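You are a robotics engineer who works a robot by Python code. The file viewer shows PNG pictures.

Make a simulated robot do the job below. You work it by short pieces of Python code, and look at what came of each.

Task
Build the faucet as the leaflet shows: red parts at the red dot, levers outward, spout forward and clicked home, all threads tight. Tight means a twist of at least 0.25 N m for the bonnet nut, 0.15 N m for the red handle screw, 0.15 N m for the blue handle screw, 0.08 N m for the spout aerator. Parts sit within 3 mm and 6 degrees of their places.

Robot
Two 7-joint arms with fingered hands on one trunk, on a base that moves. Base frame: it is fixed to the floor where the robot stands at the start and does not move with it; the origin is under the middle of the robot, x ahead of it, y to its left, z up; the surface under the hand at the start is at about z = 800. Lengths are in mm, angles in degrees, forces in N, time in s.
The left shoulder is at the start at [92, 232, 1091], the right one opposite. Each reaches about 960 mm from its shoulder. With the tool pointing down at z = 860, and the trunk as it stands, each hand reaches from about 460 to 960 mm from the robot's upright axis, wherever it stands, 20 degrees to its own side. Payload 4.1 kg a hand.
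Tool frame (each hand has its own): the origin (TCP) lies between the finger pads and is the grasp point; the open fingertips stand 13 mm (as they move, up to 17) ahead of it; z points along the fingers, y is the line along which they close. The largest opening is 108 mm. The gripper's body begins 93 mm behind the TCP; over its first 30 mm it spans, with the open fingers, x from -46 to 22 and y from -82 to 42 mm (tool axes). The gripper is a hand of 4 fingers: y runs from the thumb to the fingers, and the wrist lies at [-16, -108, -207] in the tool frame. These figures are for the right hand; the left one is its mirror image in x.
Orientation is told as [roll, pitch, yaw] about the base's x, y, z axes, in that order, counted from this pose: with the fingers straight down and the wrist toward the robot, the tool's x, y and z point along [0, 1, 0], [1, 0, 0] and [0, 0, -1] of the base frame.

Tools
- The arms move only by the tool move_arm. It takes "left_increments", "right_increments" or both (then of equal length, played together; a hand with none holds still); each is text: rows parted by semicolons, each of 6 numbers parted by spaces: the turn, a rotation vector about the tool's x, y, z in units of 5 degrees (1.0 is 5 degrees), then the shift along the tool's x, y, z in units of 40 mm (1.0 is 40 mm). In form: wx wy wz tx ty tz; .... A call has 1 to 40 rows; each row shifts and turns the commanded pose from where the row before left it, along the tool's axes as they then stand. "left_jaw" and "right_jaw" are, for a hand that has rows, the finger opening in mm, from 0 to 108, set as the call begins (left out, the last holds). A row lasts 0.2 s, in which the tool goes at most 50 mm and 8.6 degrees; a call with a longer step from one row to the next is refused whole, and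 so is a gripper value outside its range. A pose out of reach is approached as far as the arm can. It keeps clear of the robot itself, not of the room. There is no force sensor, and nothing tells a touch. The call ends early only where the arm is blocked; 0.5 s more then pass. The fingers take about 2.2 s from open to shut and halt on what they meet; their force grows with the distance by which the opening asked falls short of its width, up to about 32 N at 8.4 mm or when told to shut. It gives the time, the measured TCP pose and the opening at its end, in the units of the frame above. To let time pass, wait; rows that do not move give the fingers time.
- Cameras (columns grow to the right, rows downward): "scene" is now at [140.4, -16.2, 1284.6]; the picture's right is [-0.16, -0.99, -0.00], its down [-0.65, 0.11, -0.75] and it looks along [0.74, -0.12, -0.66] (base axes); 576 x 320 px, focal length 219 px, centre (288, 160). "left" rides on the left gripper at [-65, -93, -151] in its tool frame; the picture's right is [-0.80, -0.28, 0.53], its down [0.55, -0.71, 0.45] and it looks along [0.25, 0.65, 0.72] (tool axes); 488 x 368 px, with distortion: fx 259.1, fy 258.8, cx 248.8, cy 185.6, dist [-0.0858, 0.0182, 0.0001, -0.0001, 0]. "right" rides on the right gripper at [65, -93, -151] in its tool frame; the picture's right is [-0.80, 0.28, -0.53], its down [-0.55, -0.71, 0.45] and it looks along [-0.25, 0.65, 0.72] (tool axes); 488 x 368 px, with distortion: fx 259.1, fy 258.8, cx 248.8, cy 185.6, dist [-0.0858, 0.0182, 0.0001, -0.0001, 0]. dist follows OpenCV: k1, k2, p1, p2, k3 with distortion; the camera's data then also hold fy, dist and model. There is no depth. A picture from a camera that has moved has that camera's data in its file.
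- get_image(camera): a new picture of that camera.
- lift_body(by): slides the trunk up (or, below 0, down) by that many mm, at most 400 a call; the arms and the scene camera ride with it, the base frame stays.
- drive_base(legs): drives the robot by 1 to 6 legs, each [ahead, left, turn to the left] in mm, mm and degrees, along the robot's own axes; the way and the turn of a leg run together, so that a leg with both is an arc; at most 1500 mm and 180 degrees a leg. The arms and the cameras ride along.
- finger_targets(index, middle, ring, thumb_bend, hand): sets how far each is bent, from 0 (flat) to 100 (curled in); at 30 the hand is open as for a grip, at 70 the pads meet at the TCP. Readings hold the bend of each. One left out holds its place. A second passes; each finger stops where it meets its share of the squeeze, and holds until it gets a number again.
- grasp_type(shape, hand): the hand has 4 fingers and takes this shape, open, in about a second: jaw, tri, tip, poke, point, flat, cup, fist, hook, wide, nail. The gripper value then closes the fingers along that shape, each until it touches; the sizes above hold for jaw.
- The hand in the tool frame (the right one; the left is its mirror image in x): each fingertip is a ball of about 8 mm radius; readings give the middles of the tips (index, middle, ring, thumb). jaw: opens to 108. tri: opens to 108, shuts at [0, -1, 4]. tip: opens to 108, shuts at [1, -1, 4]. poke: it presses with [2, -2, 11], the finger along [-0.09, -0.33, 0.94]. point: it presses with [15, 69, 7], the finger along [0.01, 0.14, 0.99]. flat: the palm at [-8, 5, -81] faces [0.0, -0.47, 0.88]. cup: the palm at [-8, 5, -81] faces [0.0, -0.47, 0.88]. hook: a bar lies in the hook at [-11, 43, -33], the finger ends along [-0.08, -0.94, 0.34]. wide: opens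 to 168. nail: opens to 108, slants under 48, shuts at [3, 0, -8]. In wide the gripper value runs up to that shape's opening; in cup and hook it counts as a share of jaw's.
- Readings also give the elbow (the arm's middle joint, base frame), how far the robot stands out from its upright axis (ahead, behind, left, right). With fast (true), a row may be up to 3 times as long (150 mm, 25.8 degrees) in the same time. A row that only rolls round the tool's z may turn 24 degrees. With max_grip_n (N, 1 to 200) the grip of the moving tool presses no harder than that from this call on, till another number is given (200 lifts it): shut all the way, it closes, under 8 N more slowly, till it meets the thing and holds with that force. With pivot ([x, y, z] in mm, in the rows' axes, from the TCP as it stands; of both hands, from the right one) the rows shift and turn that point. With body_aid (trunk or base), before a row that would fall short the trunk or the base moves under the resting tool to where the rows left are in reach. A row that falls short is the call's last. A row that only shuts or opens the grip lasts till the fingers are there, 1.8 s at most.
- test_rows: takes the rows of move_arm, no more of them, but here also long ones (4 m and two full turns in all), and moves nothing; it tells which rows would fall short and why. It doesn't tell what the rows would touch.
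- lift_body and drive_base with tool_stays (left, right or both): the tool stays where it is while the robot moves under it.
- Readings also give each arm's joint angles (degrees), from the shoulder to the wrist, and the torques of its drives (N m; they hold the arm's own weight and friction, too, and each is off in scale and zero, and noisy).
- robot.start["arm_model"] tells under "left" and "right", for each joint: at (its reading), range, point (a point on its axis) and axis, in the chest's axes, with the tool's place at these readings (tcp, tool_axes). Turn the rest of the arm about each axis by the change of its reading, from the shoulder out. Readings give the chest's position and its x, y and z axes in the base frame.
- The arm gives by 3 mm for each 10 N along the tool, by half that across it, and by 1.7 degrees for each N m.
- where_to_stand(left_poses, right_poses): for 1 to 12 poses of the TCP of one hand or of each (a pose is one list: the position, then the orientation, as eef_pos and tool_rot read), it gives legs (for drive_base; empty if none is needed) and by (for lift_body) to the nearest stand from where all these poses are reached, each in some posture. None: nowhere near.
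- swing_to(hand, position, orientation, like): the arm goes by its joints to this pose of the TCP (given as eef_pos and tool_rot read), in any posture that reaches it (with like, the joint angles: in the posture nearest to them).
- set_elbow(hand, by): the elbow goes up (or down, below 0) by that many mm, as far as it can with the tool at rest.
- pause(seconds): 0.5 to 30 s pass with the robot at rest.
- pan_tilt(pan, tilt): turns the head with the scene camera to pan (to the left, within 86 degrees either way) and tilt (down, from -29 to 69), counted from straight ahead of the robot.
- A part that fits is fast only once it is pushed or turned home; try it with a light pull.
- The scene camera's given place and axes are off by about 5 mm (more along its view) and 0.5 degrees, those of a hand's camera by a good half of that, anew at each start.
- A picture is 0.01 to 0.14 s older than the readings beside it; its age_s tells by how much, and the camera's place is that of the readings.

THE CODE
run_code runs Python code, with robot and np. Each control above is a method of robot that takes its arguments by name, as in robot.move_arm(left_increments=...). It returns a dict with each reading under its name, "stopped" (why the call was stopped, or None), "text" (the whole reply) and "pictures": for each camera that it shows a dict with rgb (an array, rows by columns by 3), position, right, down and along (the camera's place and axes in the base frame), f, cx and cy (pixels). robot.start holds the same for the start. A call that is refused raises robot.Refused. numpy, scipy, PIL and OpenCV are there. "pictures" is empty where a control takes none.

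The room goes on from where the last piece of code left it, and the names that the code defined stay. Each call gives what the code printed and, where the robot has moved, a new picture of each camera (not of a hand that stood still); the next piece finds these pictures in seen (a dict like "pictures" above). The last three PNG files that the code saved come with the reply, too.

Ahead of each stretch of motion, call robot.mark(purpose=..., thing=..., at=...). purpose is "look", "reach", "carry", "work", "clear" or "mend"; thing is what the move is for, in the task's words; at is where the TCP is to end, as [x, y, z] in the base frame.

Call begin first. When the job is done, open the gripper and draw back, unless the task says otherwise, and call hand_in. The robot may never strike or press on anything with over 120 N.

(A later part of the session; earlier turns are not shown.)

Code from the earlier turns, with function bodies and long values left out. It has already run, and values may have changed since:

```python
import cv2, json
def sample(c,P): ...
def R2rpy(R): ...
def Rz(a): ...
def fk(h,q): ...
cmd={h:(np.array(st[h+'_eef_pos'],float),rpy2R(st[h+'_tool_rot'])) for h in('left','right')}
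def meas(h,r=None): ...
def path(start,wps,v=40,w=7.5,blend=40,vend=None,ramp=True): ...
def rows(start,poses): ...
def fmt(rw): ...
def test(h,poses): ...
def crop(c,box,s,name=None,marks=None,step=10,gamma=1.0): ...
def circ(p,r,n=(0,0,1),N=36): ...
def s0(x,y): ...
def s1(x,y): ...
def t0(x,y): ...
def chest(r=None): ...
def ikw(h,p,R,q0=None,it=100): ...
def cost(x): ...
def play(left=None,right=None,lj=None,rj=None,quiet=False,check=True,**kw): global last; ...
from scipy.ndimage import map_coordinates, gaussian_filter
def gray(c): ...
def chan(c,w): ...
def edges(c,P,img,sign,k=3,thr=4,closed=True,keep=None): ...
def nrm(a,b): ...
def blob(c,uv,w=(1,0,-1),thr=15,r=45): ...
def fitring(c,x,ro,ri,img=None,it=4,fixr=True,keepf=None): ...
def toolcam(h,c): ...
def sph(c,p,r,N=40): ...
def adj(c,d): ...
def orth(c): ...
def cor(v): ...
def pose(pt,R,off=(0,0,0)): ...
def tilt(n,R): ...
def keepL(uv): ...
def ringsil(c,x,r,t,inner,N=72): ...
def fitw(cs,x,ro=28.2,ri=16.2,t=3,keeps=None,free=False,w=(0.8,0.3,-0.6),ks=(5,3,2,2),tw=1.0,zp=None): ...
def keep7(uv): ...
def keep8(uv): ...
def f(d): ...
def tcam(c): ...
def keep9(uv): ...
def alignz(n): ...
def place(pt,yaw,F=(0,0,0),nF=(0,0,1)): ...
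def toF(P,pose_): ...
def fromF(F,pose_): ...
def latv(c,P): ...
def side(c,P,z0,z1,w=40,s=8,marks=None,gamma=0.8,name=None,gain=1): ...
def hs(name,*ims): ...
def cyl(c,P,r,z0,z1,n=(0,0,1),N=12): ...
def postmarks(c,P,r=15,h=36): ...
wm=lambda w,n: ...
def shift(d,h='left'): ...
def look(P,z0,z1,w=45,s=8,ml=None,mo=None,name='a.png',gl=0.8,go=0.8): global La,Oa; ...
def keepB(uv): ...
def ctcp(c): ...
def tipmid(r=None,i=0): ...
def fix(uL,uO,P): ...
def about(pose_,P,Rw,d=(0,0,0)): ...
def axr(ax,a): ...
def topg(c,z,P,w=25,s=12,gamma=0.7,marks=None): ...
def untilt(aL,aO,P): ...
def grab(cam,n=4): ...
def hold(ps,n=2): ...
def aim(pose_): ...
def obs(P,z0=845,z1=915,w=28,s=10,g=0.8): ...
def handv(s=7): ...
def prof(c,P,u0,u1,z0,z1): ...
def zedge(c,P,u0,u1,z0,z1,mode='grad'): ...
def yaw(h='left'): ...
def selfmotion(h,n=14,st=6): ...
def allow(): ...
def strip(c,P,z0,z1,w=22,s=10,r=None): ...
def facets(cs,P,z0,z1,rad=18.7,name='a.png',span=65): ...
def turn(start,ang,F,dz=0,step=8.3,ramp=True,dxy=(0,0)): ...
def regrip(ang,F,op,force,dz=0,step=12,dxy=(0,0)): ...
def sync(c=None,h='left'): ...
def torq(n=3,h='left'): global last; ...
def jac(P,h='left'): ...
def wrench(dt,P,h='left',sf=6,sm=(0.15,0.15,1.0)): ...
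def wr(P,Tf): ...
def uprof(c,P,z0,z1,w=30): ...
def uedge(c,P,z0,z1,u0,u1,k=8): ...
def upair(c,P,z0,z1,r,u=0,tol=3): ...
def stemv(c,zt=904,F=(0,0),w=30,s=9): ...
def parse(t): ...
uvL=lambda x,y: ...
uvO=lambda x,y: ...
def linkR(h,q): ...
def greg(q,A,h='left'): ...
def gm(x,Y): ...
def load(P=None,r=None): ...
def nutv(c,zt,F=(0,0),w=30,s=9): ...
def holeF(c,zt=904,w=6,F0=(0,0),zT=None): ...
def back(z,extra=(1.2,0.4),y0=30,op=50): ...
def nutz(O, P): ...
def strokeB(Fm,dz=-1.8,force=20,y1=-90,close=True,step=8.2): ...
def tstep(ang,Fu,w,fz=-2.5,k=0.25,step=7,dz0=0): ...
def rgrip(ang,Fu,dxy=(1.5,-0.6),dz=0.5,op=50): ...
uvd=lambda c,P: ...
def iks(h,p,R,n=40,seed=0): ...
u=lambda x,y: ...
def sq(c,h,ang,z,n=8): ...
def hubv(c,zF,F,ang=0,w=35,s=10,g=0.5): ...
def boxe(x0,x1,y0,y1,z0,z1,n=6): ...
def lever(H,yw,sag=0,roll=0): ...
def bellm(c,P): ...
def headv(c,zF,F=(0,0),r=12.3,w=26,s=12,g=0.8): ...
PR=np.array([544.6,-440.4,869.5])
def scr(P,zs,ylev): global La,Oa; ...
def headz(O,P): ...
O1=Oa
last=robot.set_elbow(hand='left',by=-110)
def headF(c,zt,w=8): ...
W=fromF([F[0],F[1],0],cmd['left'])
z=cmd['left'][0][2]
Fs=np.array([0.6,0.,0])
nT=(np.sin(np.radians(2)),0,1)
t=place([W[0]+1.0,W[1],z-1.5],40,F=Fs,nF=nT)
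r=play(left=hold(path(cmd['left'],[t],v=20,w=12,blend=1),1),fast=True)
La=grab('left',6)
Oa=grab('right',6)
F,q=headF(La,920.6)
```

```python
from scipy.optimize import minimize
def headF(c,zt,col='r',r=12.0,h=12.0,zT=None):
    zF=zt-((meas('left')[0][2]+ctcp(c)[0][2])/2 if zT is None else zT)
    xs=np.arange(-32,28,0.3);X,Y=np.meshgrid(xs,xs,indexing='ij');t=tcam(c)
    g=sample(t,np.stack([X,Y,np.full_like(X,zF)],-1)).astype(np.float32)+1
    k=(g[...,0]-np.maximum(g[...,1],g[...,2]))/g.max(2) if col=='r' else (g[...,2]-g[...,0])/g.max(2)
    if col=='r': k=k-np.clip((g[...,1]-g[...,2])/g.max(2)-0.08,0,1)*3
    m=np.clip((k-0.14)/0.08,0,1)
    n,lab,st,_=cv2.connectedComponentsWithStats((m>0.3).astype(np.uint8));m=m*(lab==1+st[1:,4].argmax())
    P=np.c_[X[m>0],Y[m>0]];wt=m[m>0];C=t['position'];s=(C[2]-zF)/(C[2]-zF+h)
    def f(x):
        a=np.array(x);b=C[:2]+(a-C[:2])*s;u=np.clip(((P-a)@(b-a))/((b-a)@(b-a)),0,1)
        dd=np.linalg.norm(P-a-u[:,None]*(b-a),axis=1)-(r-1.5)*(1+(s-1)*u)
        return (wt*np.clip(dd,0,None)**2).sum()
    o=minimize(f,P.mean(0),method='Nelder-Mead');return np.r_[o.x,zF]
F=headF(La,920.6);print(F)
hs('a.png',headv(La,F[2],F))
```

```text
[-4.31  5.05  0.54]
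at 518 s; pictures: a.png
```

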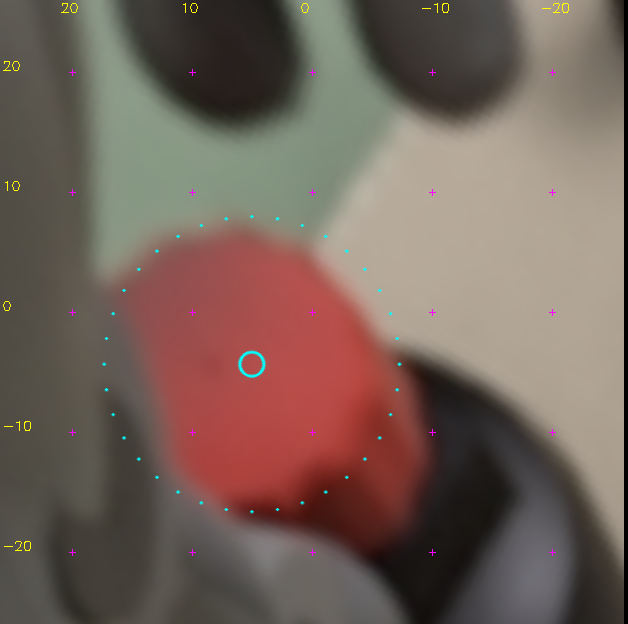

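```python
d=Rz(40)@np.array([-4.5-0.6,8.2,0])
r=play(left=hold(path(cmd['left'],[shift(d)],v=4),1))
La=grab('left',6);Oa=grab('right',6);F=headF(La,920.6);print(F)
hs('a.png',side(Oa,PR,895,930,30,10,None,0.7),headv(La,F[2],F))
```

```text
left t 519.6 pos [ 544.3 -441.1  919.9] rot [0.1, -1.8, 39.8] err [-1.59  2.57 -0.08] [-0.05  0.22 -0.2 ] open 38.3 q [ 113   14  -90  102   87 -100  148] 
[-2.68 -1.9   0.57]
at 520 s; pictures: scene, left, a.png
```

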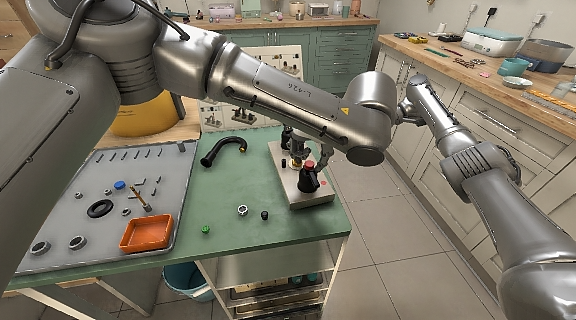

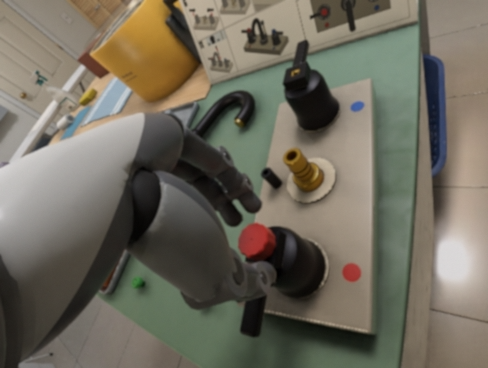

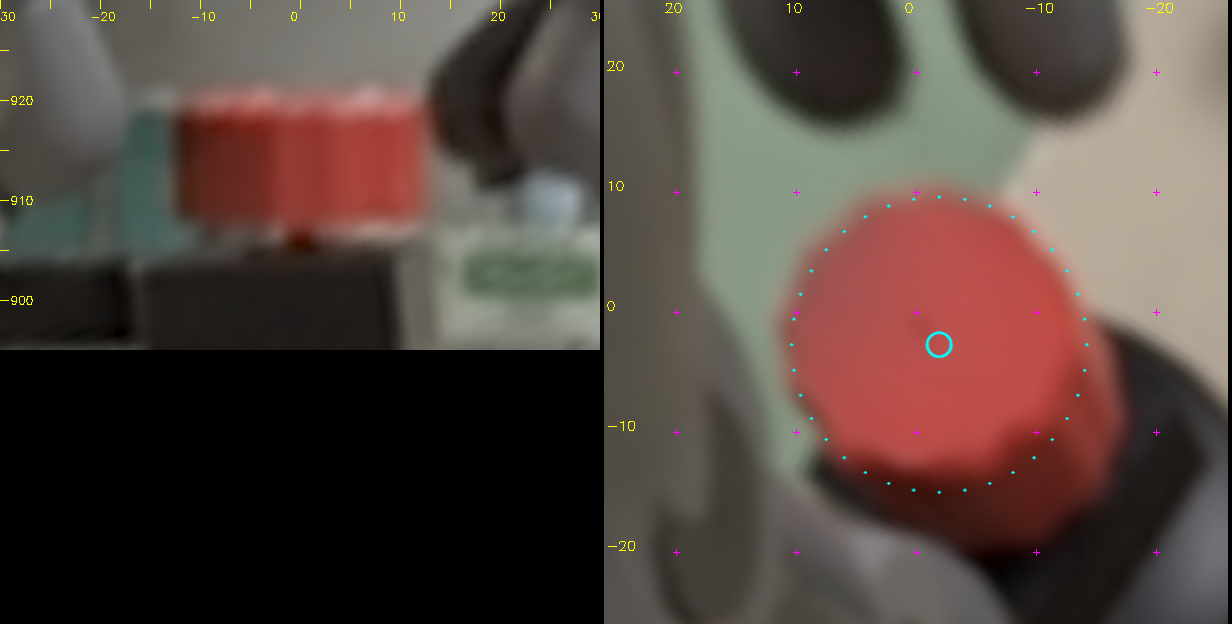

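```python
d=Rz(40)@np.array([-1.4,-0.3,0])+[0,0,-1.6]
r=play(left=hold([shift(d)],1),lj=0,max_grip_n=16)
r=play(left=[cmd['left']]);w=load();print(r['left_fingertips'],w[[0,1,2,5]])
La=grab('left',6);F=headF(La,920.6)+[1.4,1.4,0];print(F);i0=headv(La,F[2],F)
Fu=np.array([0.3,0,0]);NODES=[(yaw(),cmd['left'][0].copy(),w)]
for k in range(4):
    w=tstep(-47.5,Fu,w,fz=-2.5,k=0.25,step=8,dz0=-0.2);NODES.append((yaw(),cmd['left'][0].copy(),w))
    if np.hypot(w[0],w[1])>9 or last['left_opening']<10 or w[5]<-0.15: break
print(last['left_elbow'],last['left_joint angles'])
La=grab('left',6);Oa=grab('right',6);print(headz(Oa,PR))
hs('a.png',side(Oa,PR,895,930,30,7,None,0.7),i0,headv(La,1.5,Fu))
```

```text
left t 520.5 pos [ 544.  -442.4  919.3] rot [0.1, -1.9, 39.8] err [-1.01  2.4   0.92] [ 0.01  0.14 -0.2 ] open 16.4 q [ 113   14  -90  102   86 -100  148] 
left t 521.2 pos [ 543.6 -442.4  918. ] rot [0.1, -1.9, 39.8] err [-1.41  2.4  -0.38] [ 0.01  0.14 -0.2 ] open 19.0 q [ 113   14  -90  102   86 -100  148] 
[[-10.5, 16.2, 4.7], [8.7, 16.5, 4.3], [27.3, -7.9, -66.2], [0.1, -16.5, 2.6]] [ 0.56 -2.62  2.8  -0.03]
[ 3.7  -0.19  2.56]
yaw -8 lag -0.2 [542.8, -441.4, 918.3] load [-2.45  0.46 -1.05  0.02] j7 -0.08 open 18.2 [[-10.5, 16.2], [10.4, 16.2], [0.1, -16.5]]
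yaw -55 lag -0.4 [542.9, -441.8, 918.0] load [-1.37 -2.17 -2.23 -0.06] j7 0.03 open 18.3 [[-10.3, 15.2], [10.2, 15.2], [1.0, -18.3]]
yaw -103 lag -0.2 [542.6, -441.5, 917.9] load [ 0.62 -0.23 -1.49  0.02] j7 -0.07 open 17.7 [[-10.3, 15.2], [10.2, 15.2], [0.9, -17.5]]
yaw -150 lag -0.4 [544.3, -441.5, 917.6] load [-2.9  -2.49 -3.15  0.08] j7 -0.09 open 17.3 [[-10.3, 15.2], [8.7, 15.3], [1.0, -18.5]]
[476.7, -100.3, 1122.0] [93.8, 18.7, -67.0, 73.2, 130.3, -87.1, -75.8]
(906.7, 919.0)
at 529 s; pictures: scene, left, a.png
```

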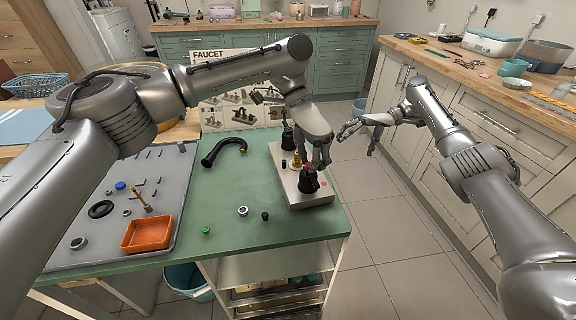

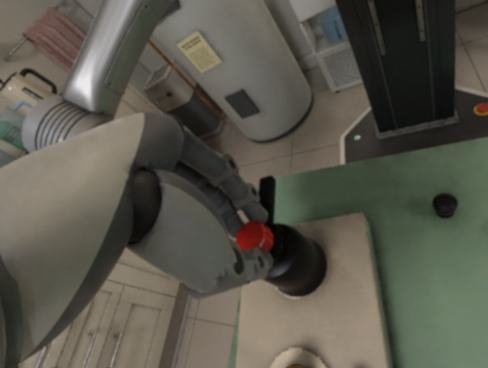

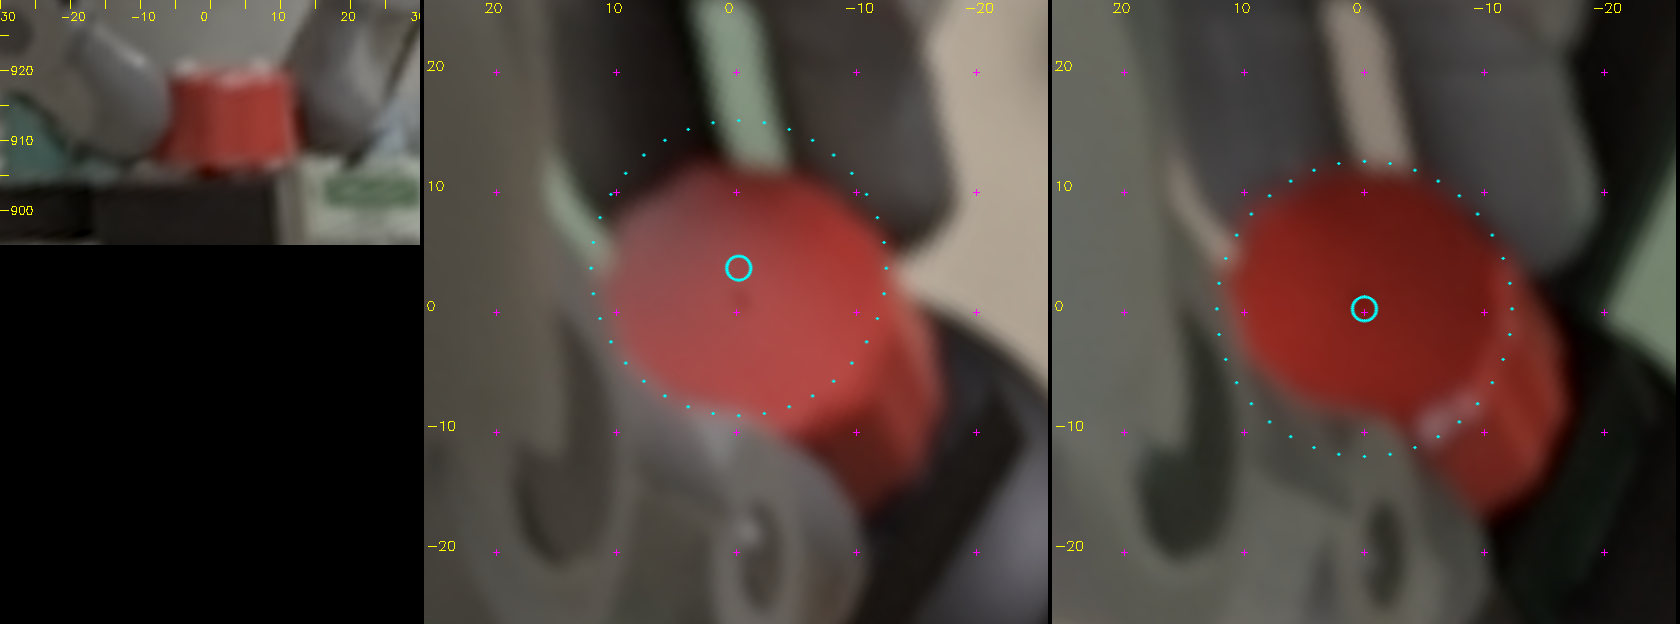

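```python
ID=np.array([np.r_[y,(p+fromF(Fu,(np.zeros(3),place([0,0,0],y,nF=nT)[1])))[:2]-0.3*w[:2]] for y,p,w in NODES]);ID[:,1:]-=ID[0,1:];print(ID)
def backS(P,zt,y0,col='r',dxy=(0,0),zT=None,op=36):
    dz=0 if zT is None else zT-last['left_eef_pos'][2]-0.5
    ps=hold(turn(cmd['left'],y0-yaw(),Fu,dz,step=14,dxy=dxy),1)
    play(left=[cmd['left']],lj=op,quiet=True);r=play(left=ps,fast=True)
    c=grab('left',6);F=headF(c,zt,col)+[1.4,1.4,0];print('head F',F,r['left_elbow']);return c,F
La,F=backS(PR,919.6,40,dxy=-ID[-1,1:]+[1.2,-0.3],zT=918)
Oa=grab('right',6);print(headz(Oa,PR))
hs('a.png',side(Oa,PR,895,930,30,10,None,0.7),headv(La,F[2],F))
```

```text
[[  40.      0.      0.  ]
 [  -7.5     0.76   -0.27]
 [ -55.      1.05    0.41]
 [-102.5     0.8     0.37]
 [-150.      1.7     1.1 ]]
left t 533.8 pos [ 543.3 -443.6  917.6] rot [0.0, -1.7, 39.7] err [-1.88  1.46  1.37] [-0.19  0.23 -0.3 ] open 36.5 q [117  13 -94 102  89 -96 148] 
head F [4.24 1.7  2.43] [429.9, -178.1, 1240.0]
(907.1, 918.2)
at 534 s; pictures: scene, left, a.png
```

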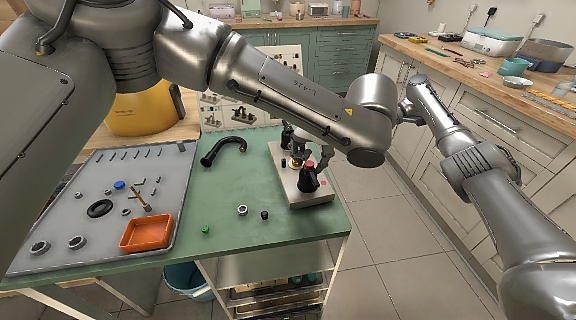

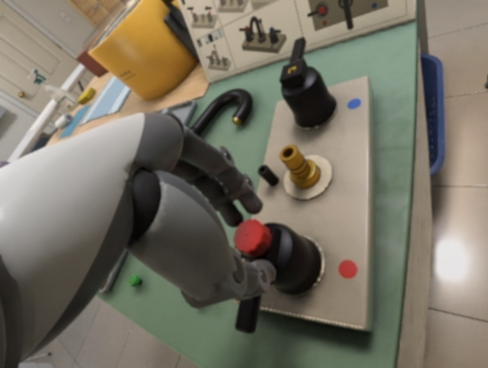

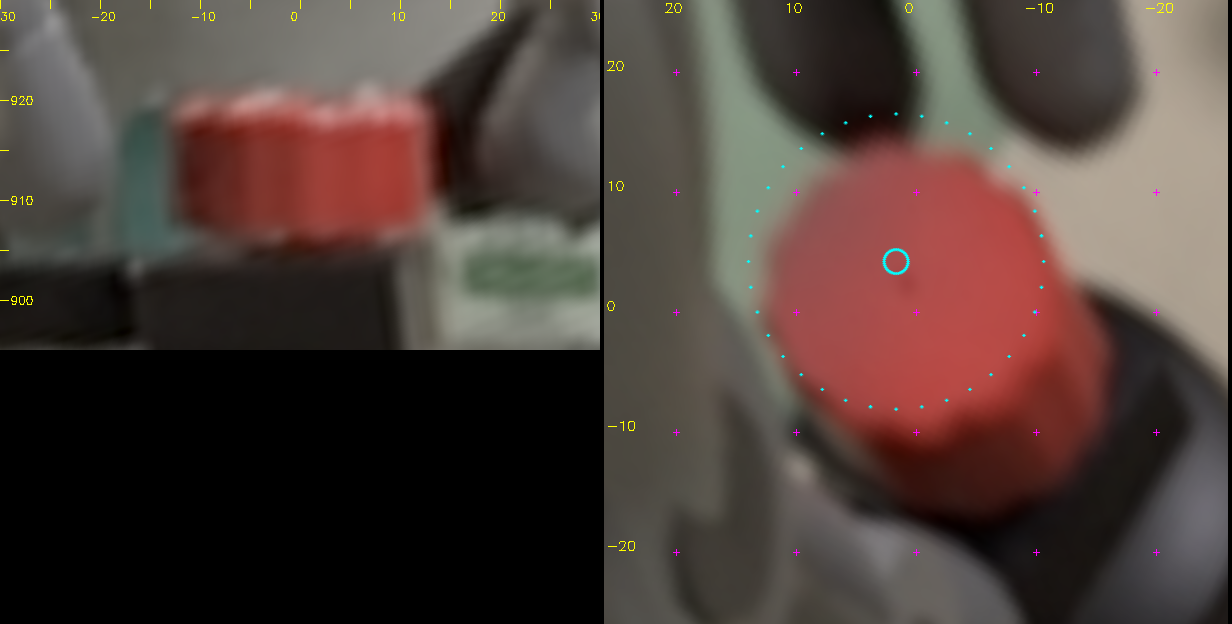

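```python
def dotF(c,zt,col='r',w=4.5):
    F0=headF(c,zt,col);xs=np.arange(-9,9,0.15);X,Y=np.meshgrid(xs+F0[0],xs+F0[1],indexing='ij')
    g=sample(tcam(c),np.stack([X,Y,np.full_like(X,F0[2])],-1)).astype(np.float32).sum(2)
    dog=gaussian_filter(g,4)-gaussian_filter(g,8);dog[np.hypot(X-F0[0],Y-F0[1])>w]=1e9
    i=np.unravel_index(dog.argmin(),dog.shape);return np.array([X[i],Y[i],F0[2]]),F0,dog[i]
print(dotF(La,919.9))
def strokeS(F,ang=-190,dz=-1.4,force=16,step=8.2):
    d=Rz(yaw())@np.r_[np.clip(F[:2]-[0.6,0],-2.5,2.5)*0.8,0]
    play(left=hold([shift(d)],1),lj=0,max_grip_n=force,quiet=True);play(left=[cmd['left']],quiet=True);w=load();print('grip',w[[0,1,2,5]],last['left_opening'])
    y0=yaw();ps=turn(cmd['left'],ang,Fu,step=step);out=[]
    c0=np.clip(-0.25*w[:2],-1.2,1.2);cz=float(np.clip(0.2*(-1.5-w[2]),-1,0.5))
    for i,(p,R) in enumerate(ps):
        k=(i+1)/len(ps);y=y0+ang*k;a=min(1,(i+1)/4)
        o=[np.interp(y,ID[::-1,0],ID[::-1,j])-np.interp(y0,ID[::-1,0],ID[::-1,j]) for j in(1,2)]
        out.append((p+np.r_[np.array(o)+a*c0,a*cz+dz*k],R))
    r=play(left=hold(out,1));w=load();print('load',w[[0,1,2,5]],[t[:2] for i,t in enumerate(r['left_fingertips']) if i!=2]);return w
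def backS(P,zt,y0,col='r',dxy=(0,0),zT=None,op=36):
    dz=0 if zT is None else zT-last['left_eef_pos'][2]-0.5
    ps=hold(turn(cmd['left'],y0-yaw(),Fu,dz,step=14,dxy=dxy),1)
    play(left=[cmd['left']],lj=op,quiet=True);r=play(left=ps,fast=True)
    c=grab('left',8);F,F0,q=dotF(c,zt,col);print('head F',F,F0,q,r['left_elbow']);return c,F
w=strokeS(np.array([2.0,0.8,0]),dz=-0.7)
if np.hypot(w[0],w[1])<9 and last['left_opening']>10 and w[5]>-0.15:
    La,F=backS(PR,919.2,40,dxy=-ID[-1,1:]+[1.5,0.3],zT=917.6)
Oa=grab('right',6);print(headz(Oa,PR))
hs('a.png',side(Oa,PR,895,930,30,10,None,0.7),headv(grab('left',4),F[2],F))
```

```text
(array([2.15, 0.74, 2.73]), array([2.6 , 0.14, 2.73]), np.float32(-10.315308))
grip [-2.71 -0.94 -0.06 -0.03] 17.7
left t 541.1 pos [ 545.8 -441.   915.3] rot [0.3, -2.5, -150.4] err [-2.69  1.18  0.05] [-0.51  0.29 -0.39] open 17.7 q [ 94  19 -68  73 131 -87 -77] 
load [ 4.74 -0.95 -0.63 -0.01] [[-9.7, 15.4], [9.6, 15.8], [0.2, -17.2]]
left t 546.1 pos [ 545.9 -441.5  918.4] rot [0.0, -1.5, 40.0] err [-1.9   1.82  1.35] [-0.32  0.38 -0.  ] open 35.5 q [121  13 -98 102  93 -90 148] 
head F [-0.74  1.05  1.19] [-2.24 -0.15  1.19] -10.265106 [416.3, -190.1, 1264.7]
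(906.7, 917.5)
at 546 s; pictures: scene, a.png
```

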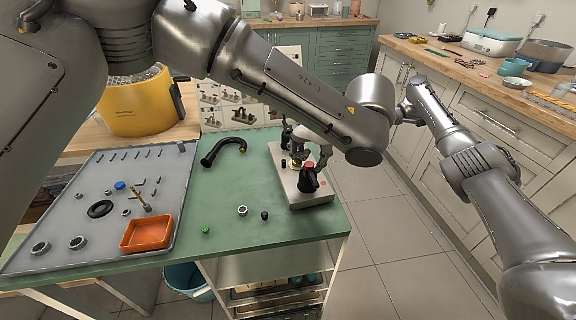

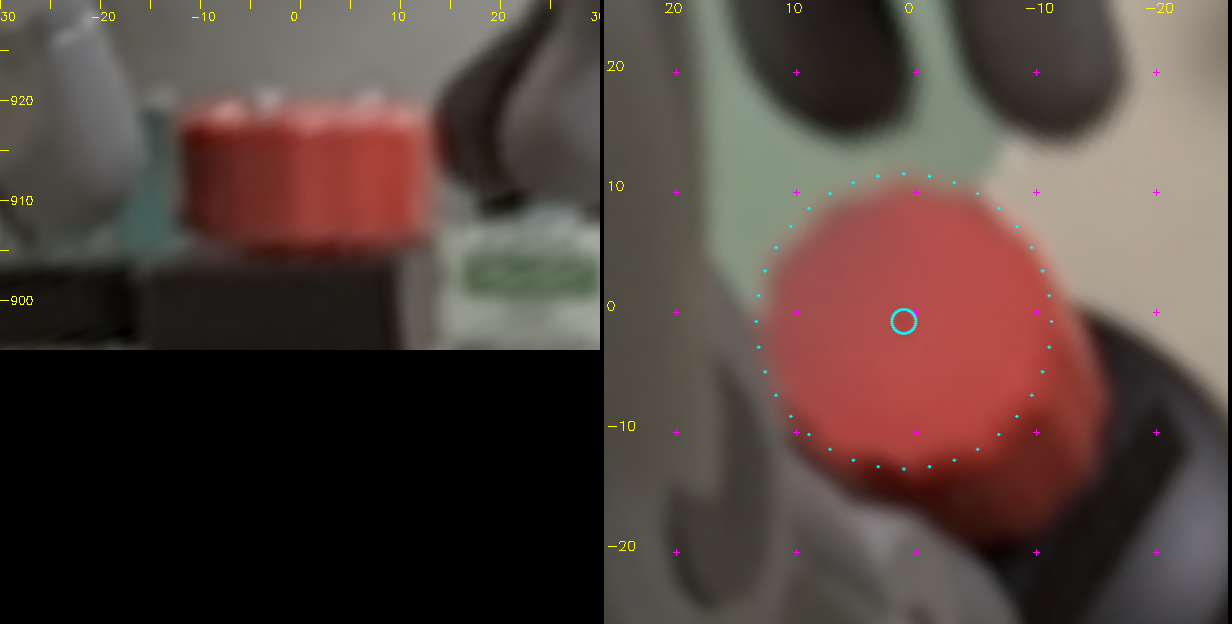

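```python
ID[3:,1]-=[0.2,0.8];TS=380
w=strokeS(F,dz=-0.7);TS+=190
if np.hypot(w[0],w[1])<9 and last['left_opening']>10 and w[5]>-0.15:
    La,F=backS(PR,918.5,40,dxy=-ID[-1,1:]+[1.0,0.3],zT=917.2)
Oa=grab('right',8);print(headz(Oa,PR))
hs('a.png',side(Oa,PR,895,925,22,16,None,0.6),headv(grab('left',4),F[2],F,w=20))
```

```text
grip [ 0.07 -0.52  0.13 -0.07] 18.2
left t 553.4 pos [ 545.2 -440.3  917.5] rot [0.2, -2.3, -150.2] err [-2.6   1.5   1.48] [-0.32  0.16 -0.19] open 18.9 q [ 95  19 -69  73 132 -86 -77] 
load [ 5.12  1.15 -2.   -0.09] [[-8.9, 16.1], [10.4, 15.1], [0.5, -17.2]]
left t 558.4 pos [ 547.1 -442.8  917. ] rot [-0.2, -1.4, 39.7] err [-0.32  0.14  1.78] [-0.54  0.33 -0.31] open 37.6 q [122  13 -99 102  93 -89 148] 
head F [-1.55  1.66  2.03] [-2.75  0.61  2.03] -6.1262207 [412.5, -187.6, 1272.2]
(905.5, 917.3)
at 558 s; pictures: scene, a.png
```

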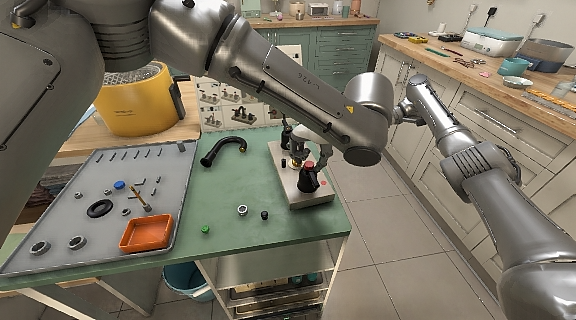

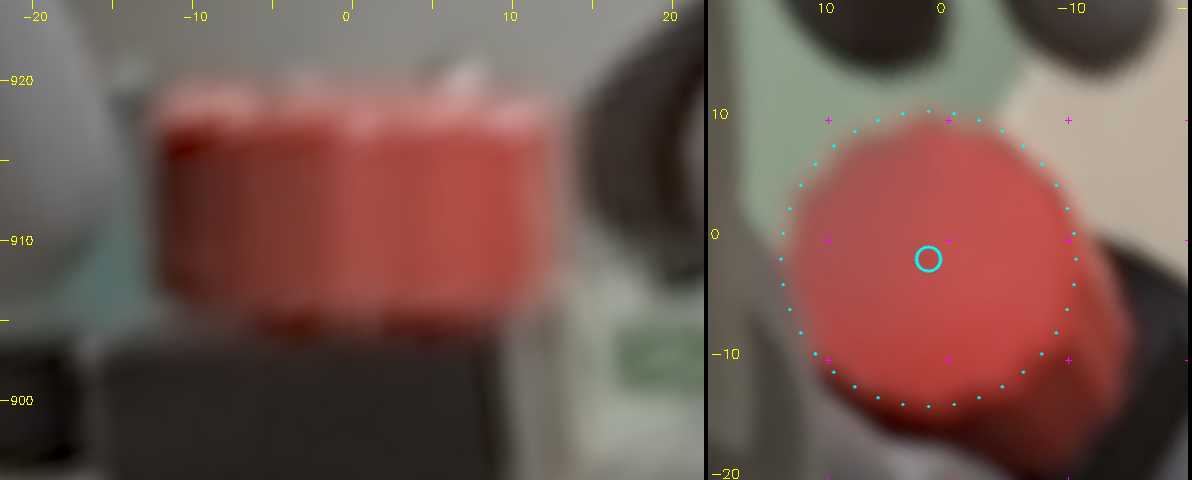

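```python
d=Rz(yaw())@np.r_[(F[:2]-[0.6,0])*0.9,0]+[0,0,0.3]
play(left=hold([shift(d)],1),lj=0,max_grip_n=200,quiet=True);play(left=[cmd['left']],quiet=True);w=load();print('grip',w[[0,1,2,5]],last['left_opening'],last['left_fingertips'])
HS=[headv(grab('left',3),1.2,Fu,w=20,s=7)]
while yaw()>-145:
    w=tstep(-31.7,Fu,w,fz=-1.5,k=0.2,step=8,dz0=-0.1);TS+=31.7;HS.append(headv(grab('left',3),1.2,Fu,w=20,s=7))
    if np.hypot(w[0],w[1])>8 or last['left_opening']<8 or w[5]<-0.14: break
Oa=grab('right',8);print(TS,headz(Oa,PR))
hs('a.png',*HS[-5:]);hs('b.png',side(Oa,PR,895,925,22,16,None,0.6))
```

```text
grip [ 1.42 -0.07  1.12 -0.13] 18.6 [[-10.2, 16.4, 4.9], [9.5, 16.6, 3.2], [26.9, -6.7, -65.6], [0.6, -17.0, 2.9]]
yaw 8 lag -0.1 [542.5, -442.1, 916.0] load [-0.78 -0.53  1.33  0.05] j7 -0.02 open 17.4 [[-8.4, 16.5], [9.4, 16.4], [-0.2, -15.9]]
yaw -23 lag -0.5 [542.6, -439.2, 916.9] load [-2.85 -0.06 -0.74  0.09] j7 -0.03 open 16.1 [[-11.7, 14.2], [5.8, 16.7], [-0.2, -15.9]]
yaw -55 lag -0.5 [544.9, -439.8, 916.5] load [-0.15 -5.27 -2.3   0.05] j7 0.13 open 16.2 [[-10.1, 16.0], [12.5, 13.1], [0.5, -15.7]]
yaw -87 lag -0.5 [546.0, -438.2, 914.9] load [-4.54  0.25 -0.74 -0.17] j7 0.03 open 16.2 [[-10.0, 16.9], [12.5, 13.1], [0.1, -15.5]]
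696.8000000000002 (911.9, 919.1)
at 566 s; pictures: scene, left, a.png, b.png
```

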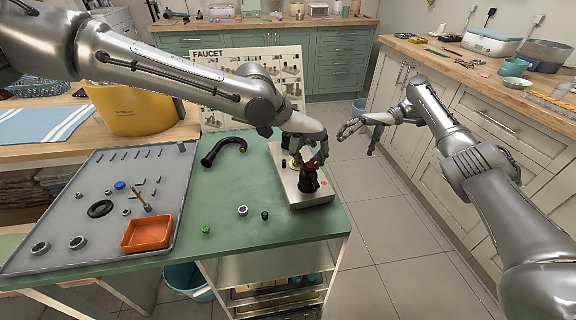

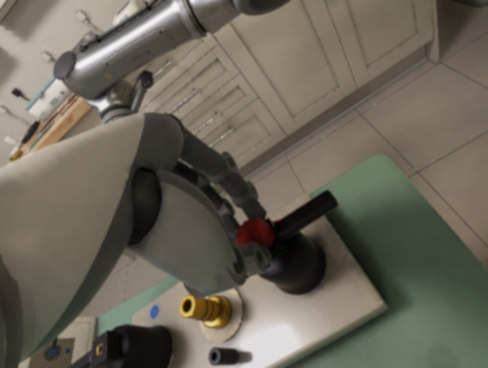

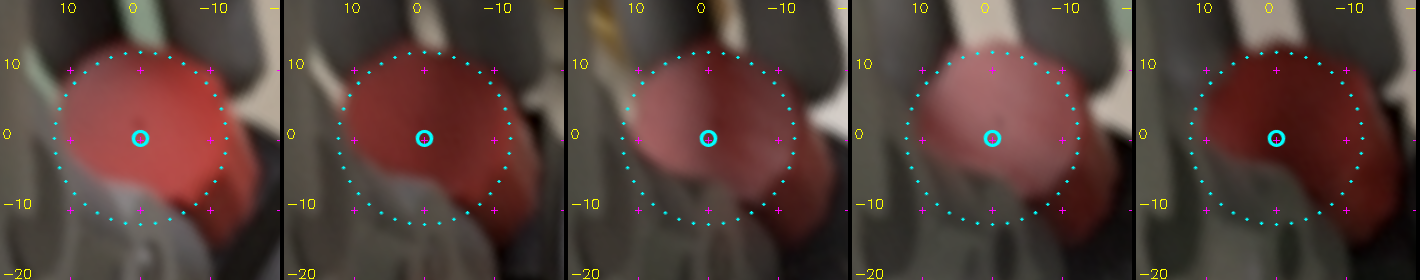

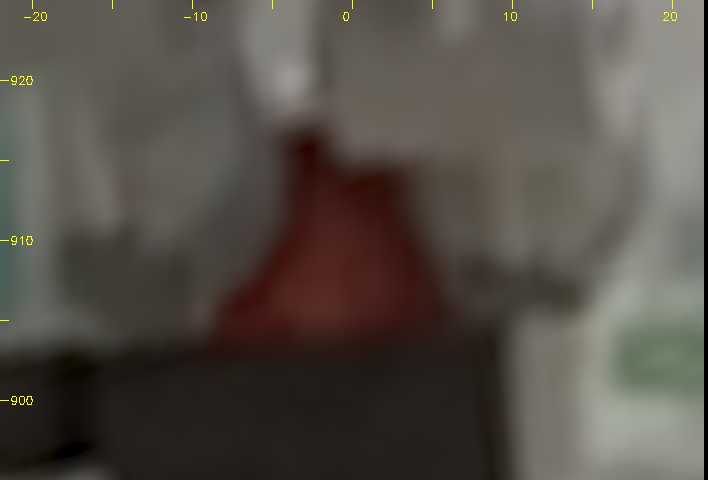

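```python
def hv2(c,s=14):
    d=crop(c,(236,214,282,258),s,step=0).astype(np.float32);lo,hi=np.percentile(d,[1,97]);return (255*np.clip((d-lo)/(hi-lo),0,1)**0.6).astype(np.uint8)
A0=grab('left',10)
w=tstep(-13,Fu,w,fz=0.5,k=0.2,step=4.5,dz0=0.5);TS+=13
A1=grab('left',10)
hs('a.png',hv2(A0),hv2(A1))
print(last['left_joint torques'],last['left_joint angles'],load())
```

```text
yaw -100 lag -0.3 [546.5, -438.4, 914.9] load [-6.71  0.54 -1.82 -0.18] j7 0.11 open 16.1 [[-11.4, 16.2], [12.5, 13.1], [0.1, -15.5]]
[27.5, 3.46, 10.77, -0.52, 0.81, 0.2, 0.11] [102.4, 35.3, -86.1, 102.4, 118.7, -39.8, -22.6] [-6.71  0.54 -1.82 -0.28  0.16 -0.18]
at 568 s; pictures: scene, left, a.png
```

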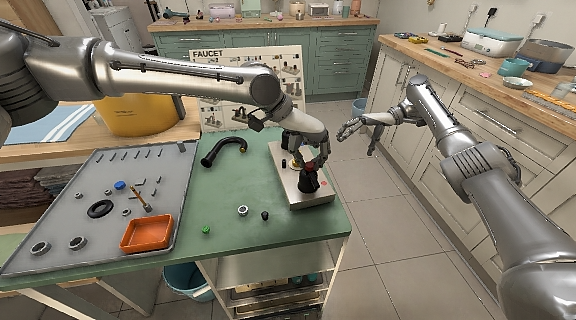

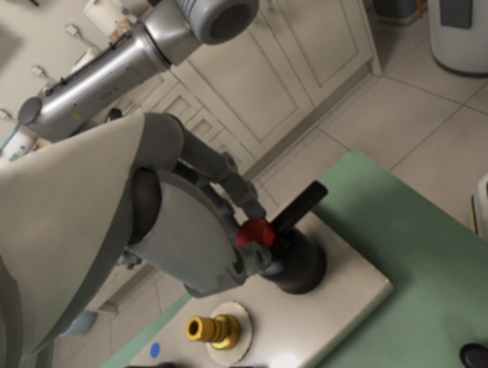

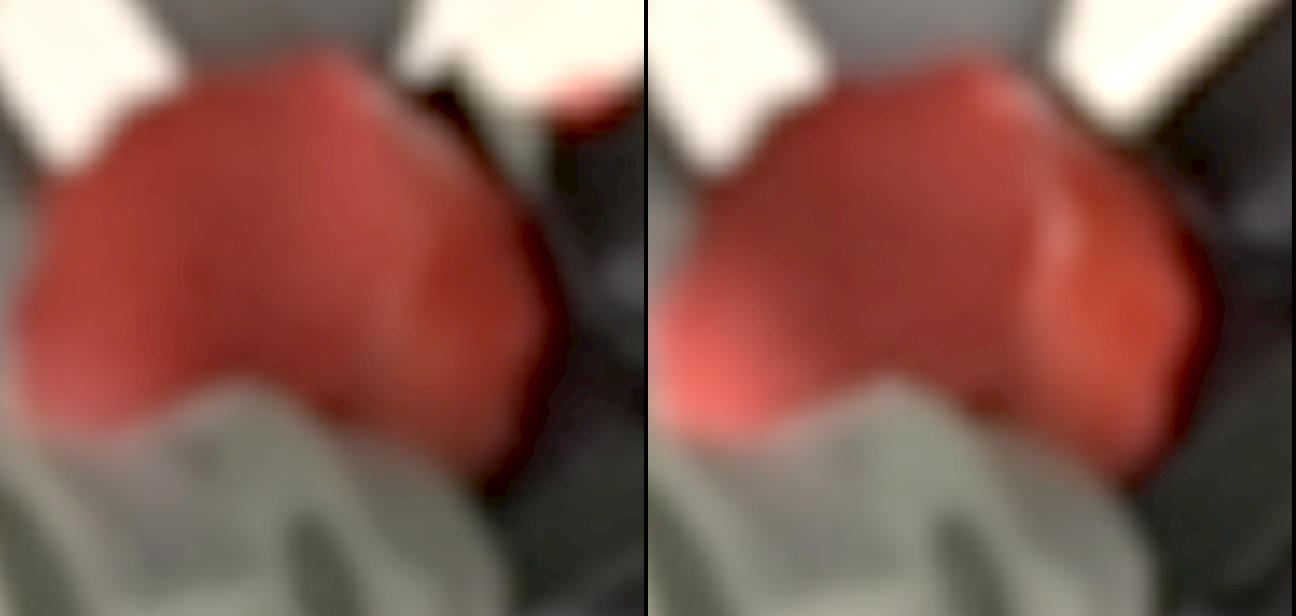

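```python
HS=[hv2(A1,7)]
def tstep(ang,Fu,w,fz=-2.5,k=0.25,step=7,dz0=0,lim=1.2):
    d=np.clip(-k*w[:2],-lim,lim);dz=dz0+float(np.clip(0.2*(fz-w[2]),-0.7,0.7))
    r=play(left=hold(turn(cmd['left'],ang,Fu,dz=dz,step=step,ramp=False,dxy=d),1),quiet=True);w=load()
    print('yaw %.0f lag %.1f'%(yaw(),r['left_tool_rot'][2]-yaw()),r['left_eef_pos'],'load',w,'j7',r['left_joint torques'][6],'open',r['left_opening'],[t[:2] for i,t in enumerate(r['left_fingertips']) if i!=2]);return w
while yaw()>-150:
    w=tstep(-13,Fu,w,fz=0.5,k=0.28,step=6.6,lim=1.8);TS+=13;HS.append(hv2(grab('left',6),7))
    if np.hypot(w[0],w[1])>8 or last['left_opening']<8 or w[5]<-0.25: break
Oa=grab('right',8);print(TS,headz(Oa,PR))
hs('a.png',*HS[-5:]);hs('b.png',side(Oa,PR,895,925,22,16,None,0.6))
```

```text
yaw -113 lag -0.5 [548.5, -441.1, 915.7] load [-7.55  5.72 -0.97 -0.26  0.06 -0.16] j7 0.12 open 15.9 [[-9.4, 16.9], [8.7, 13.0], [-0.8, -15.5]]
722.8000000000002 (906.1, 915.9)
at 569 s; pictures: scene, left, a.png, b.png
```

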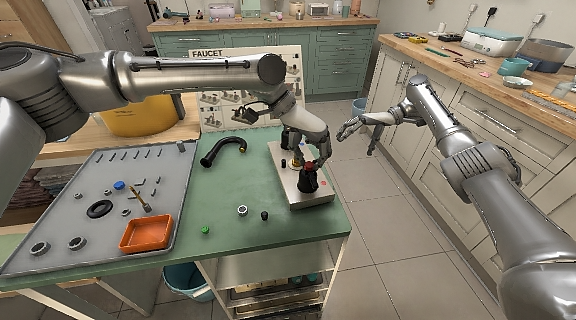

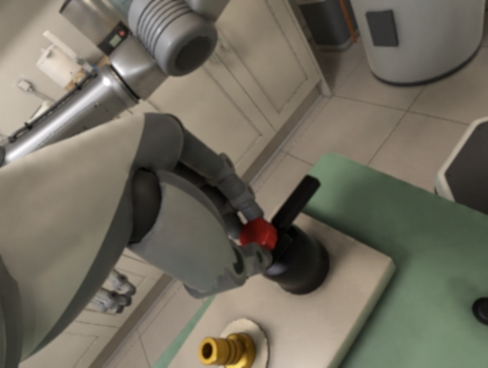

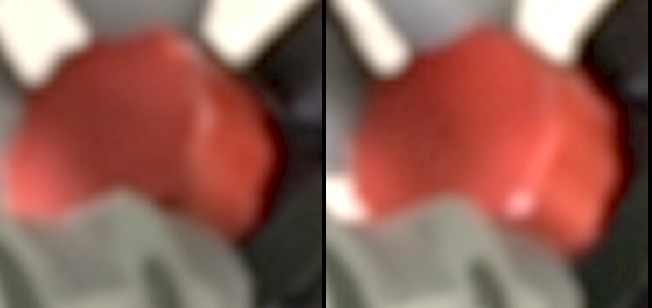

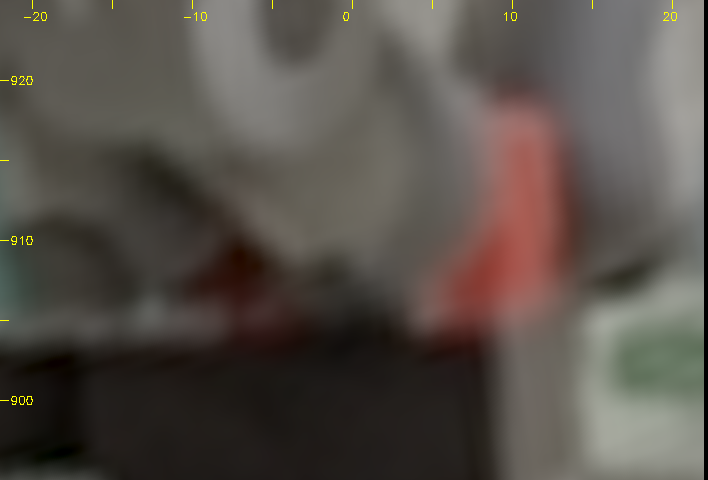

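```python
La,F=backS(PR,917.8,25,dxy=(-0.5,-0.5),zT=917.2)
Oa=grab('right',8);print(headz(Oa,PR),load(),'bell',upair(Oa,PR,865,880,23.3,0,2.5))
hs('a.png',side(Oa,PR,895,925,22,16,None,0.6),headv(La,F[2],F,w=20))
```

```text
left t 573.0 pos [ 543.9 -440.7  917. ] rot [0.1, -1.2, 24.8] err [-3.71  1.79  0.75] [-0.25  0.77 -0.2 ] open 37.0 q [ 121   17 -100  109   84  -83  140] 
head F [-1.4  -0.46  1.42] [-2.6  -1.81  1.42] -6.0527496 [419.4, -160.4, 1274.7]
(905.5, 916.6) [-0.47  0.24  0.75  0.07  0.08  0.02] bell (-24.4, 22.9, -0.75)
at 573 s; pictures: scene, left, a.png
```

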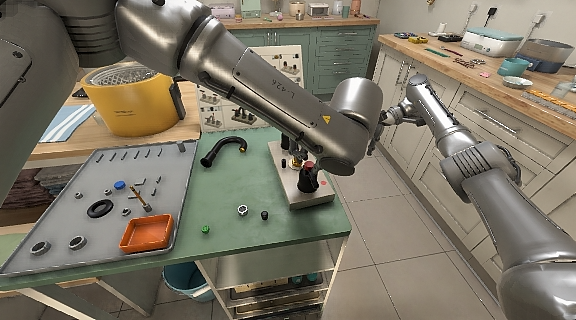

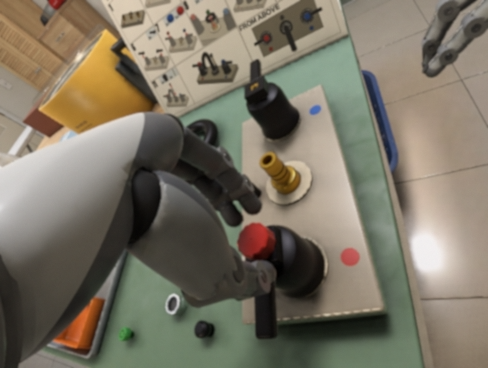

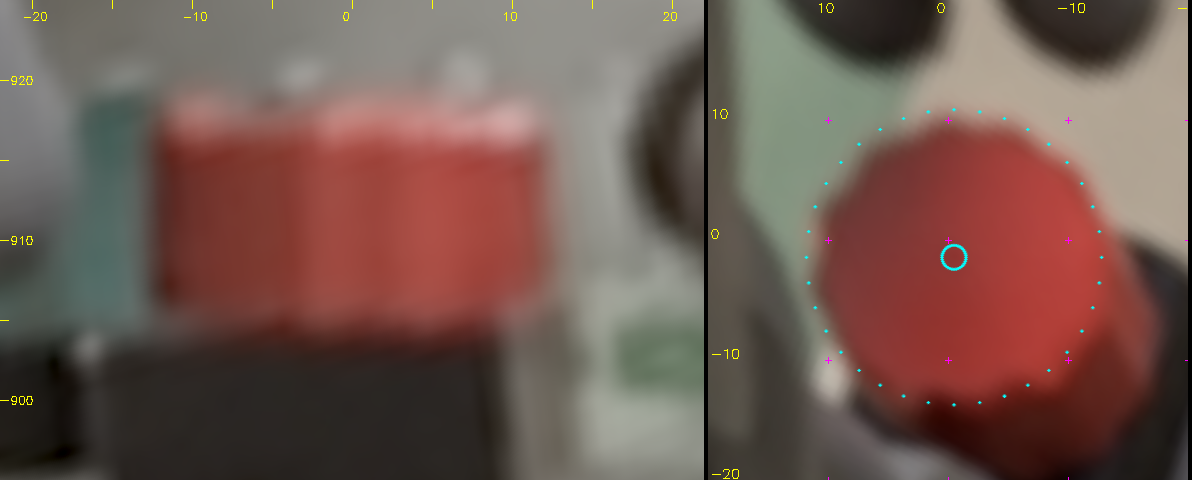

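```python
d=Rz(yaw())@np.r_[(F[:2]-[0.8,0])*0.9,0]+[0,0,0.0]
play(left=hold([shift(d)],1),lj=0,max_grip_n=200,quiet=True);play(left=[cmd['left']],quiet=True);w=load();print('grip',w,last['left_opening'],last['left_fingertips'])
OS=[grab('right',8)];HS=[hv2(grab('left',6),7)]
for i in range(4):
    w=tstep(-9,Fu,w,fz=0,k=0.2,step=4.6,lim=1.0);TS+=9;OS.append(grab('right',8));HS.append(hv2(grab('left',6),7))
    if np.hypot(w[0],w[1])>8 or last['left_opening']<8: break
facets(OS,PR+[-0.2,0,0],905,918,rad=11.9,name='b.png');hs('a.png',*HS)
```

```text
grip [-1.17  3.32  0.63 -0.14  0.14  0.13] 17.2 [[-7.4, 15.4, 4.2], [8.1, 17.7, 4.0], [27.0, -7.1, -68.2], [0.1, -16.6, 2.7]]
yaw 16 lag -0.4 [543.9, -443.1, 915.7] load [ 3.11 -1.25  1.45  0.02  0.03 -0.08] j7 -0.01 open 15.4 [[-9.5, 14.4], [9.5, 16.6], [0.1, -16.6]]
yaw 7 lag -0.3 [543.7, -443.1, 917.0] load [ 3.45  0.42 -0.04  0.03  0.06 -0.03] j7 -0.07 open 15.5 [[-8.6, 14.0], [11.2, 16.3], [-0.4, -15.7]]
yaw -2 lag -0.2 [543.4, -442.9, 917.0] load [ 2.99  2.6   0.84 -0.02  0.07 -0.08] j7 -0.17 open 16.1 [[-8.7, 15.2], [11.2, 16.3], [-0.4, -15.7]]
yaw -11 lag -0.2 [542.8, -443.2, 915.9] load [ 3.59 -1.    2.47  0.06  0.09 -0.07] j7 -0.07 open 16.0 [[-8.7, 15.2], [11.2, 16.3], [-0.4, -15.7]]
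at 580 s; pictures: scene, left, b.png, a.png
```

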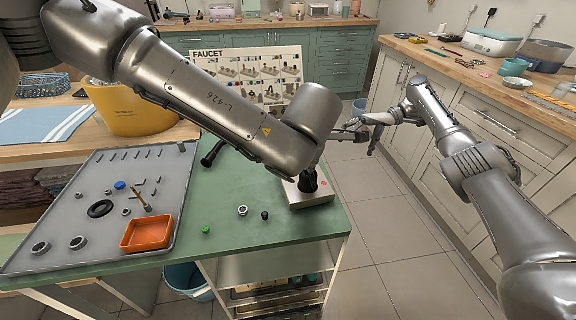

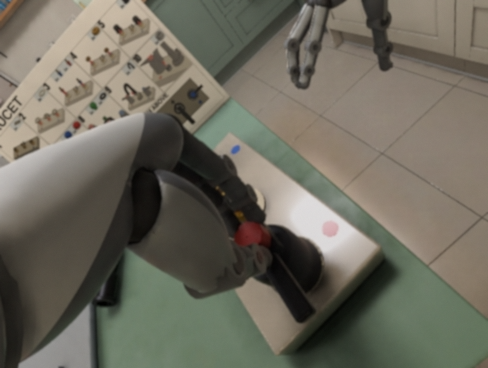

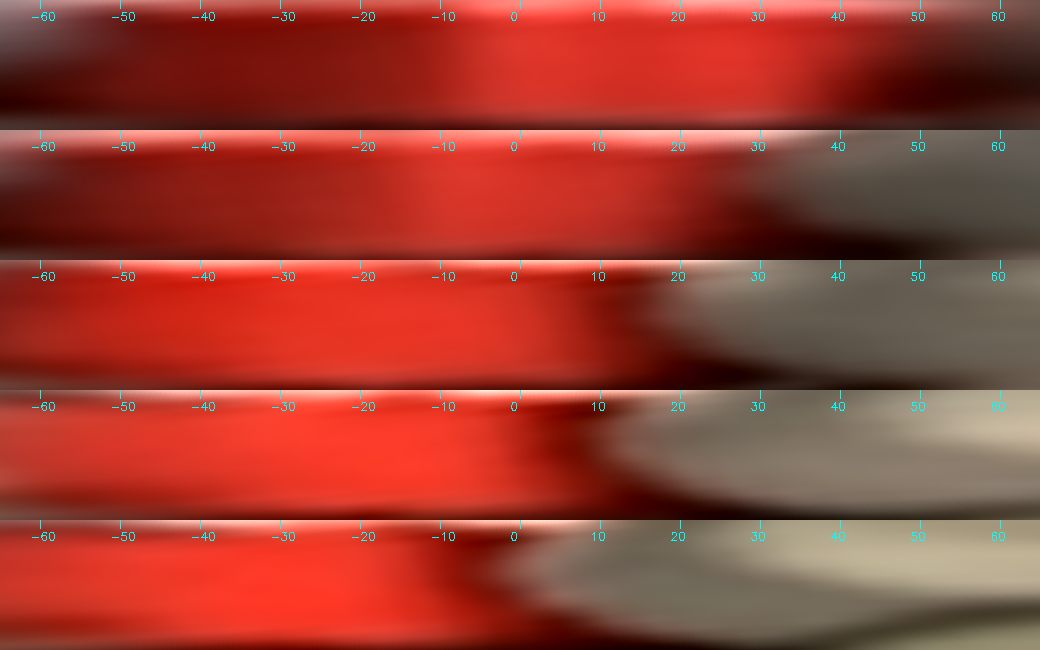

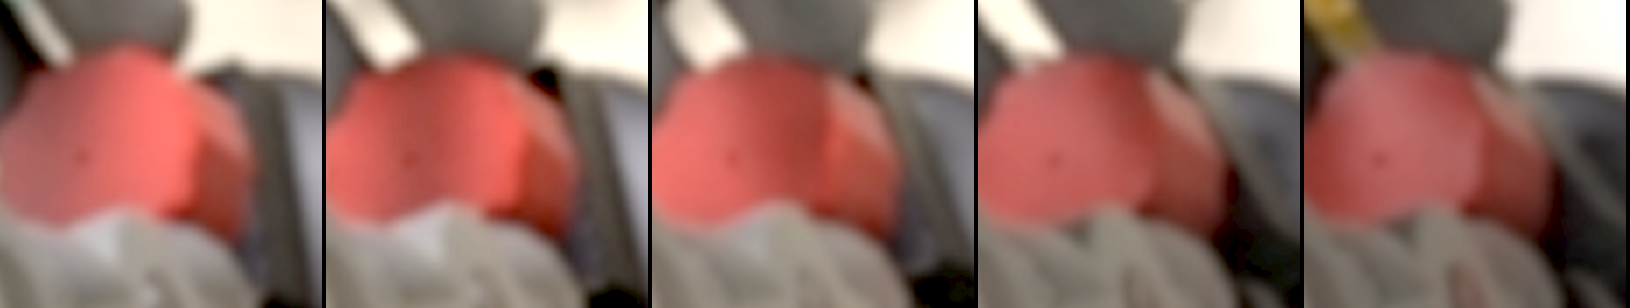

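```python
HS=[HS[-1]]
for i in range(4):
    w=tstep(-11,Fu,w,fz=0,k=0.2,step=5.6,lim=1.0);TS+=11;HS.append(hv2(grab('left',6),7))
    if np.hypot(w[0],w[1])>7 or last['left_opening']<8 or w[5]<-0.2: break
print(TS);hs('a.png',*HS)
```

```text
yaw -22 lag -0.3 [541.6, -442.4, 916.3] load [-1.47 -0.21  0.88 -0.08  0.15 -0.11] j7 -0.05 open 15.8 [[-10.9, 14.2], [9.9, 16.0], [-0.4, -15.7]]
yaw -33 lag -0.4 [541.8, -442.4, 916.4] load [-0.28  0.35  0.71 -0.1   0.12 -0.07] j7 -0.03 open 16.5 [[-10.0, 14.8], [9.9, 16.0], [0.3, -16.4]]
yaw -44 lag -0.2 [541.5, -442.3, 916.3] load [-2.24  0.86  0.27 -0.02  0.12  0.01] j7 0.0 open 16.9 [[-9.1, 15.6], [9.9, 16.0], [0.0, -15.7]]
yaw -55 lag -0.5 [541.1, -442.4, 915.1] load [ 2.43 -3.69 -2.48 -0.05  0.11 -0.02] j7 0.02 open 15.6 [[-9.7, 11.5], [11.0, 15.3], [0.0, -15.7]]
802.8000000000002
at 584 s; pictures: scene, left, a.png
```

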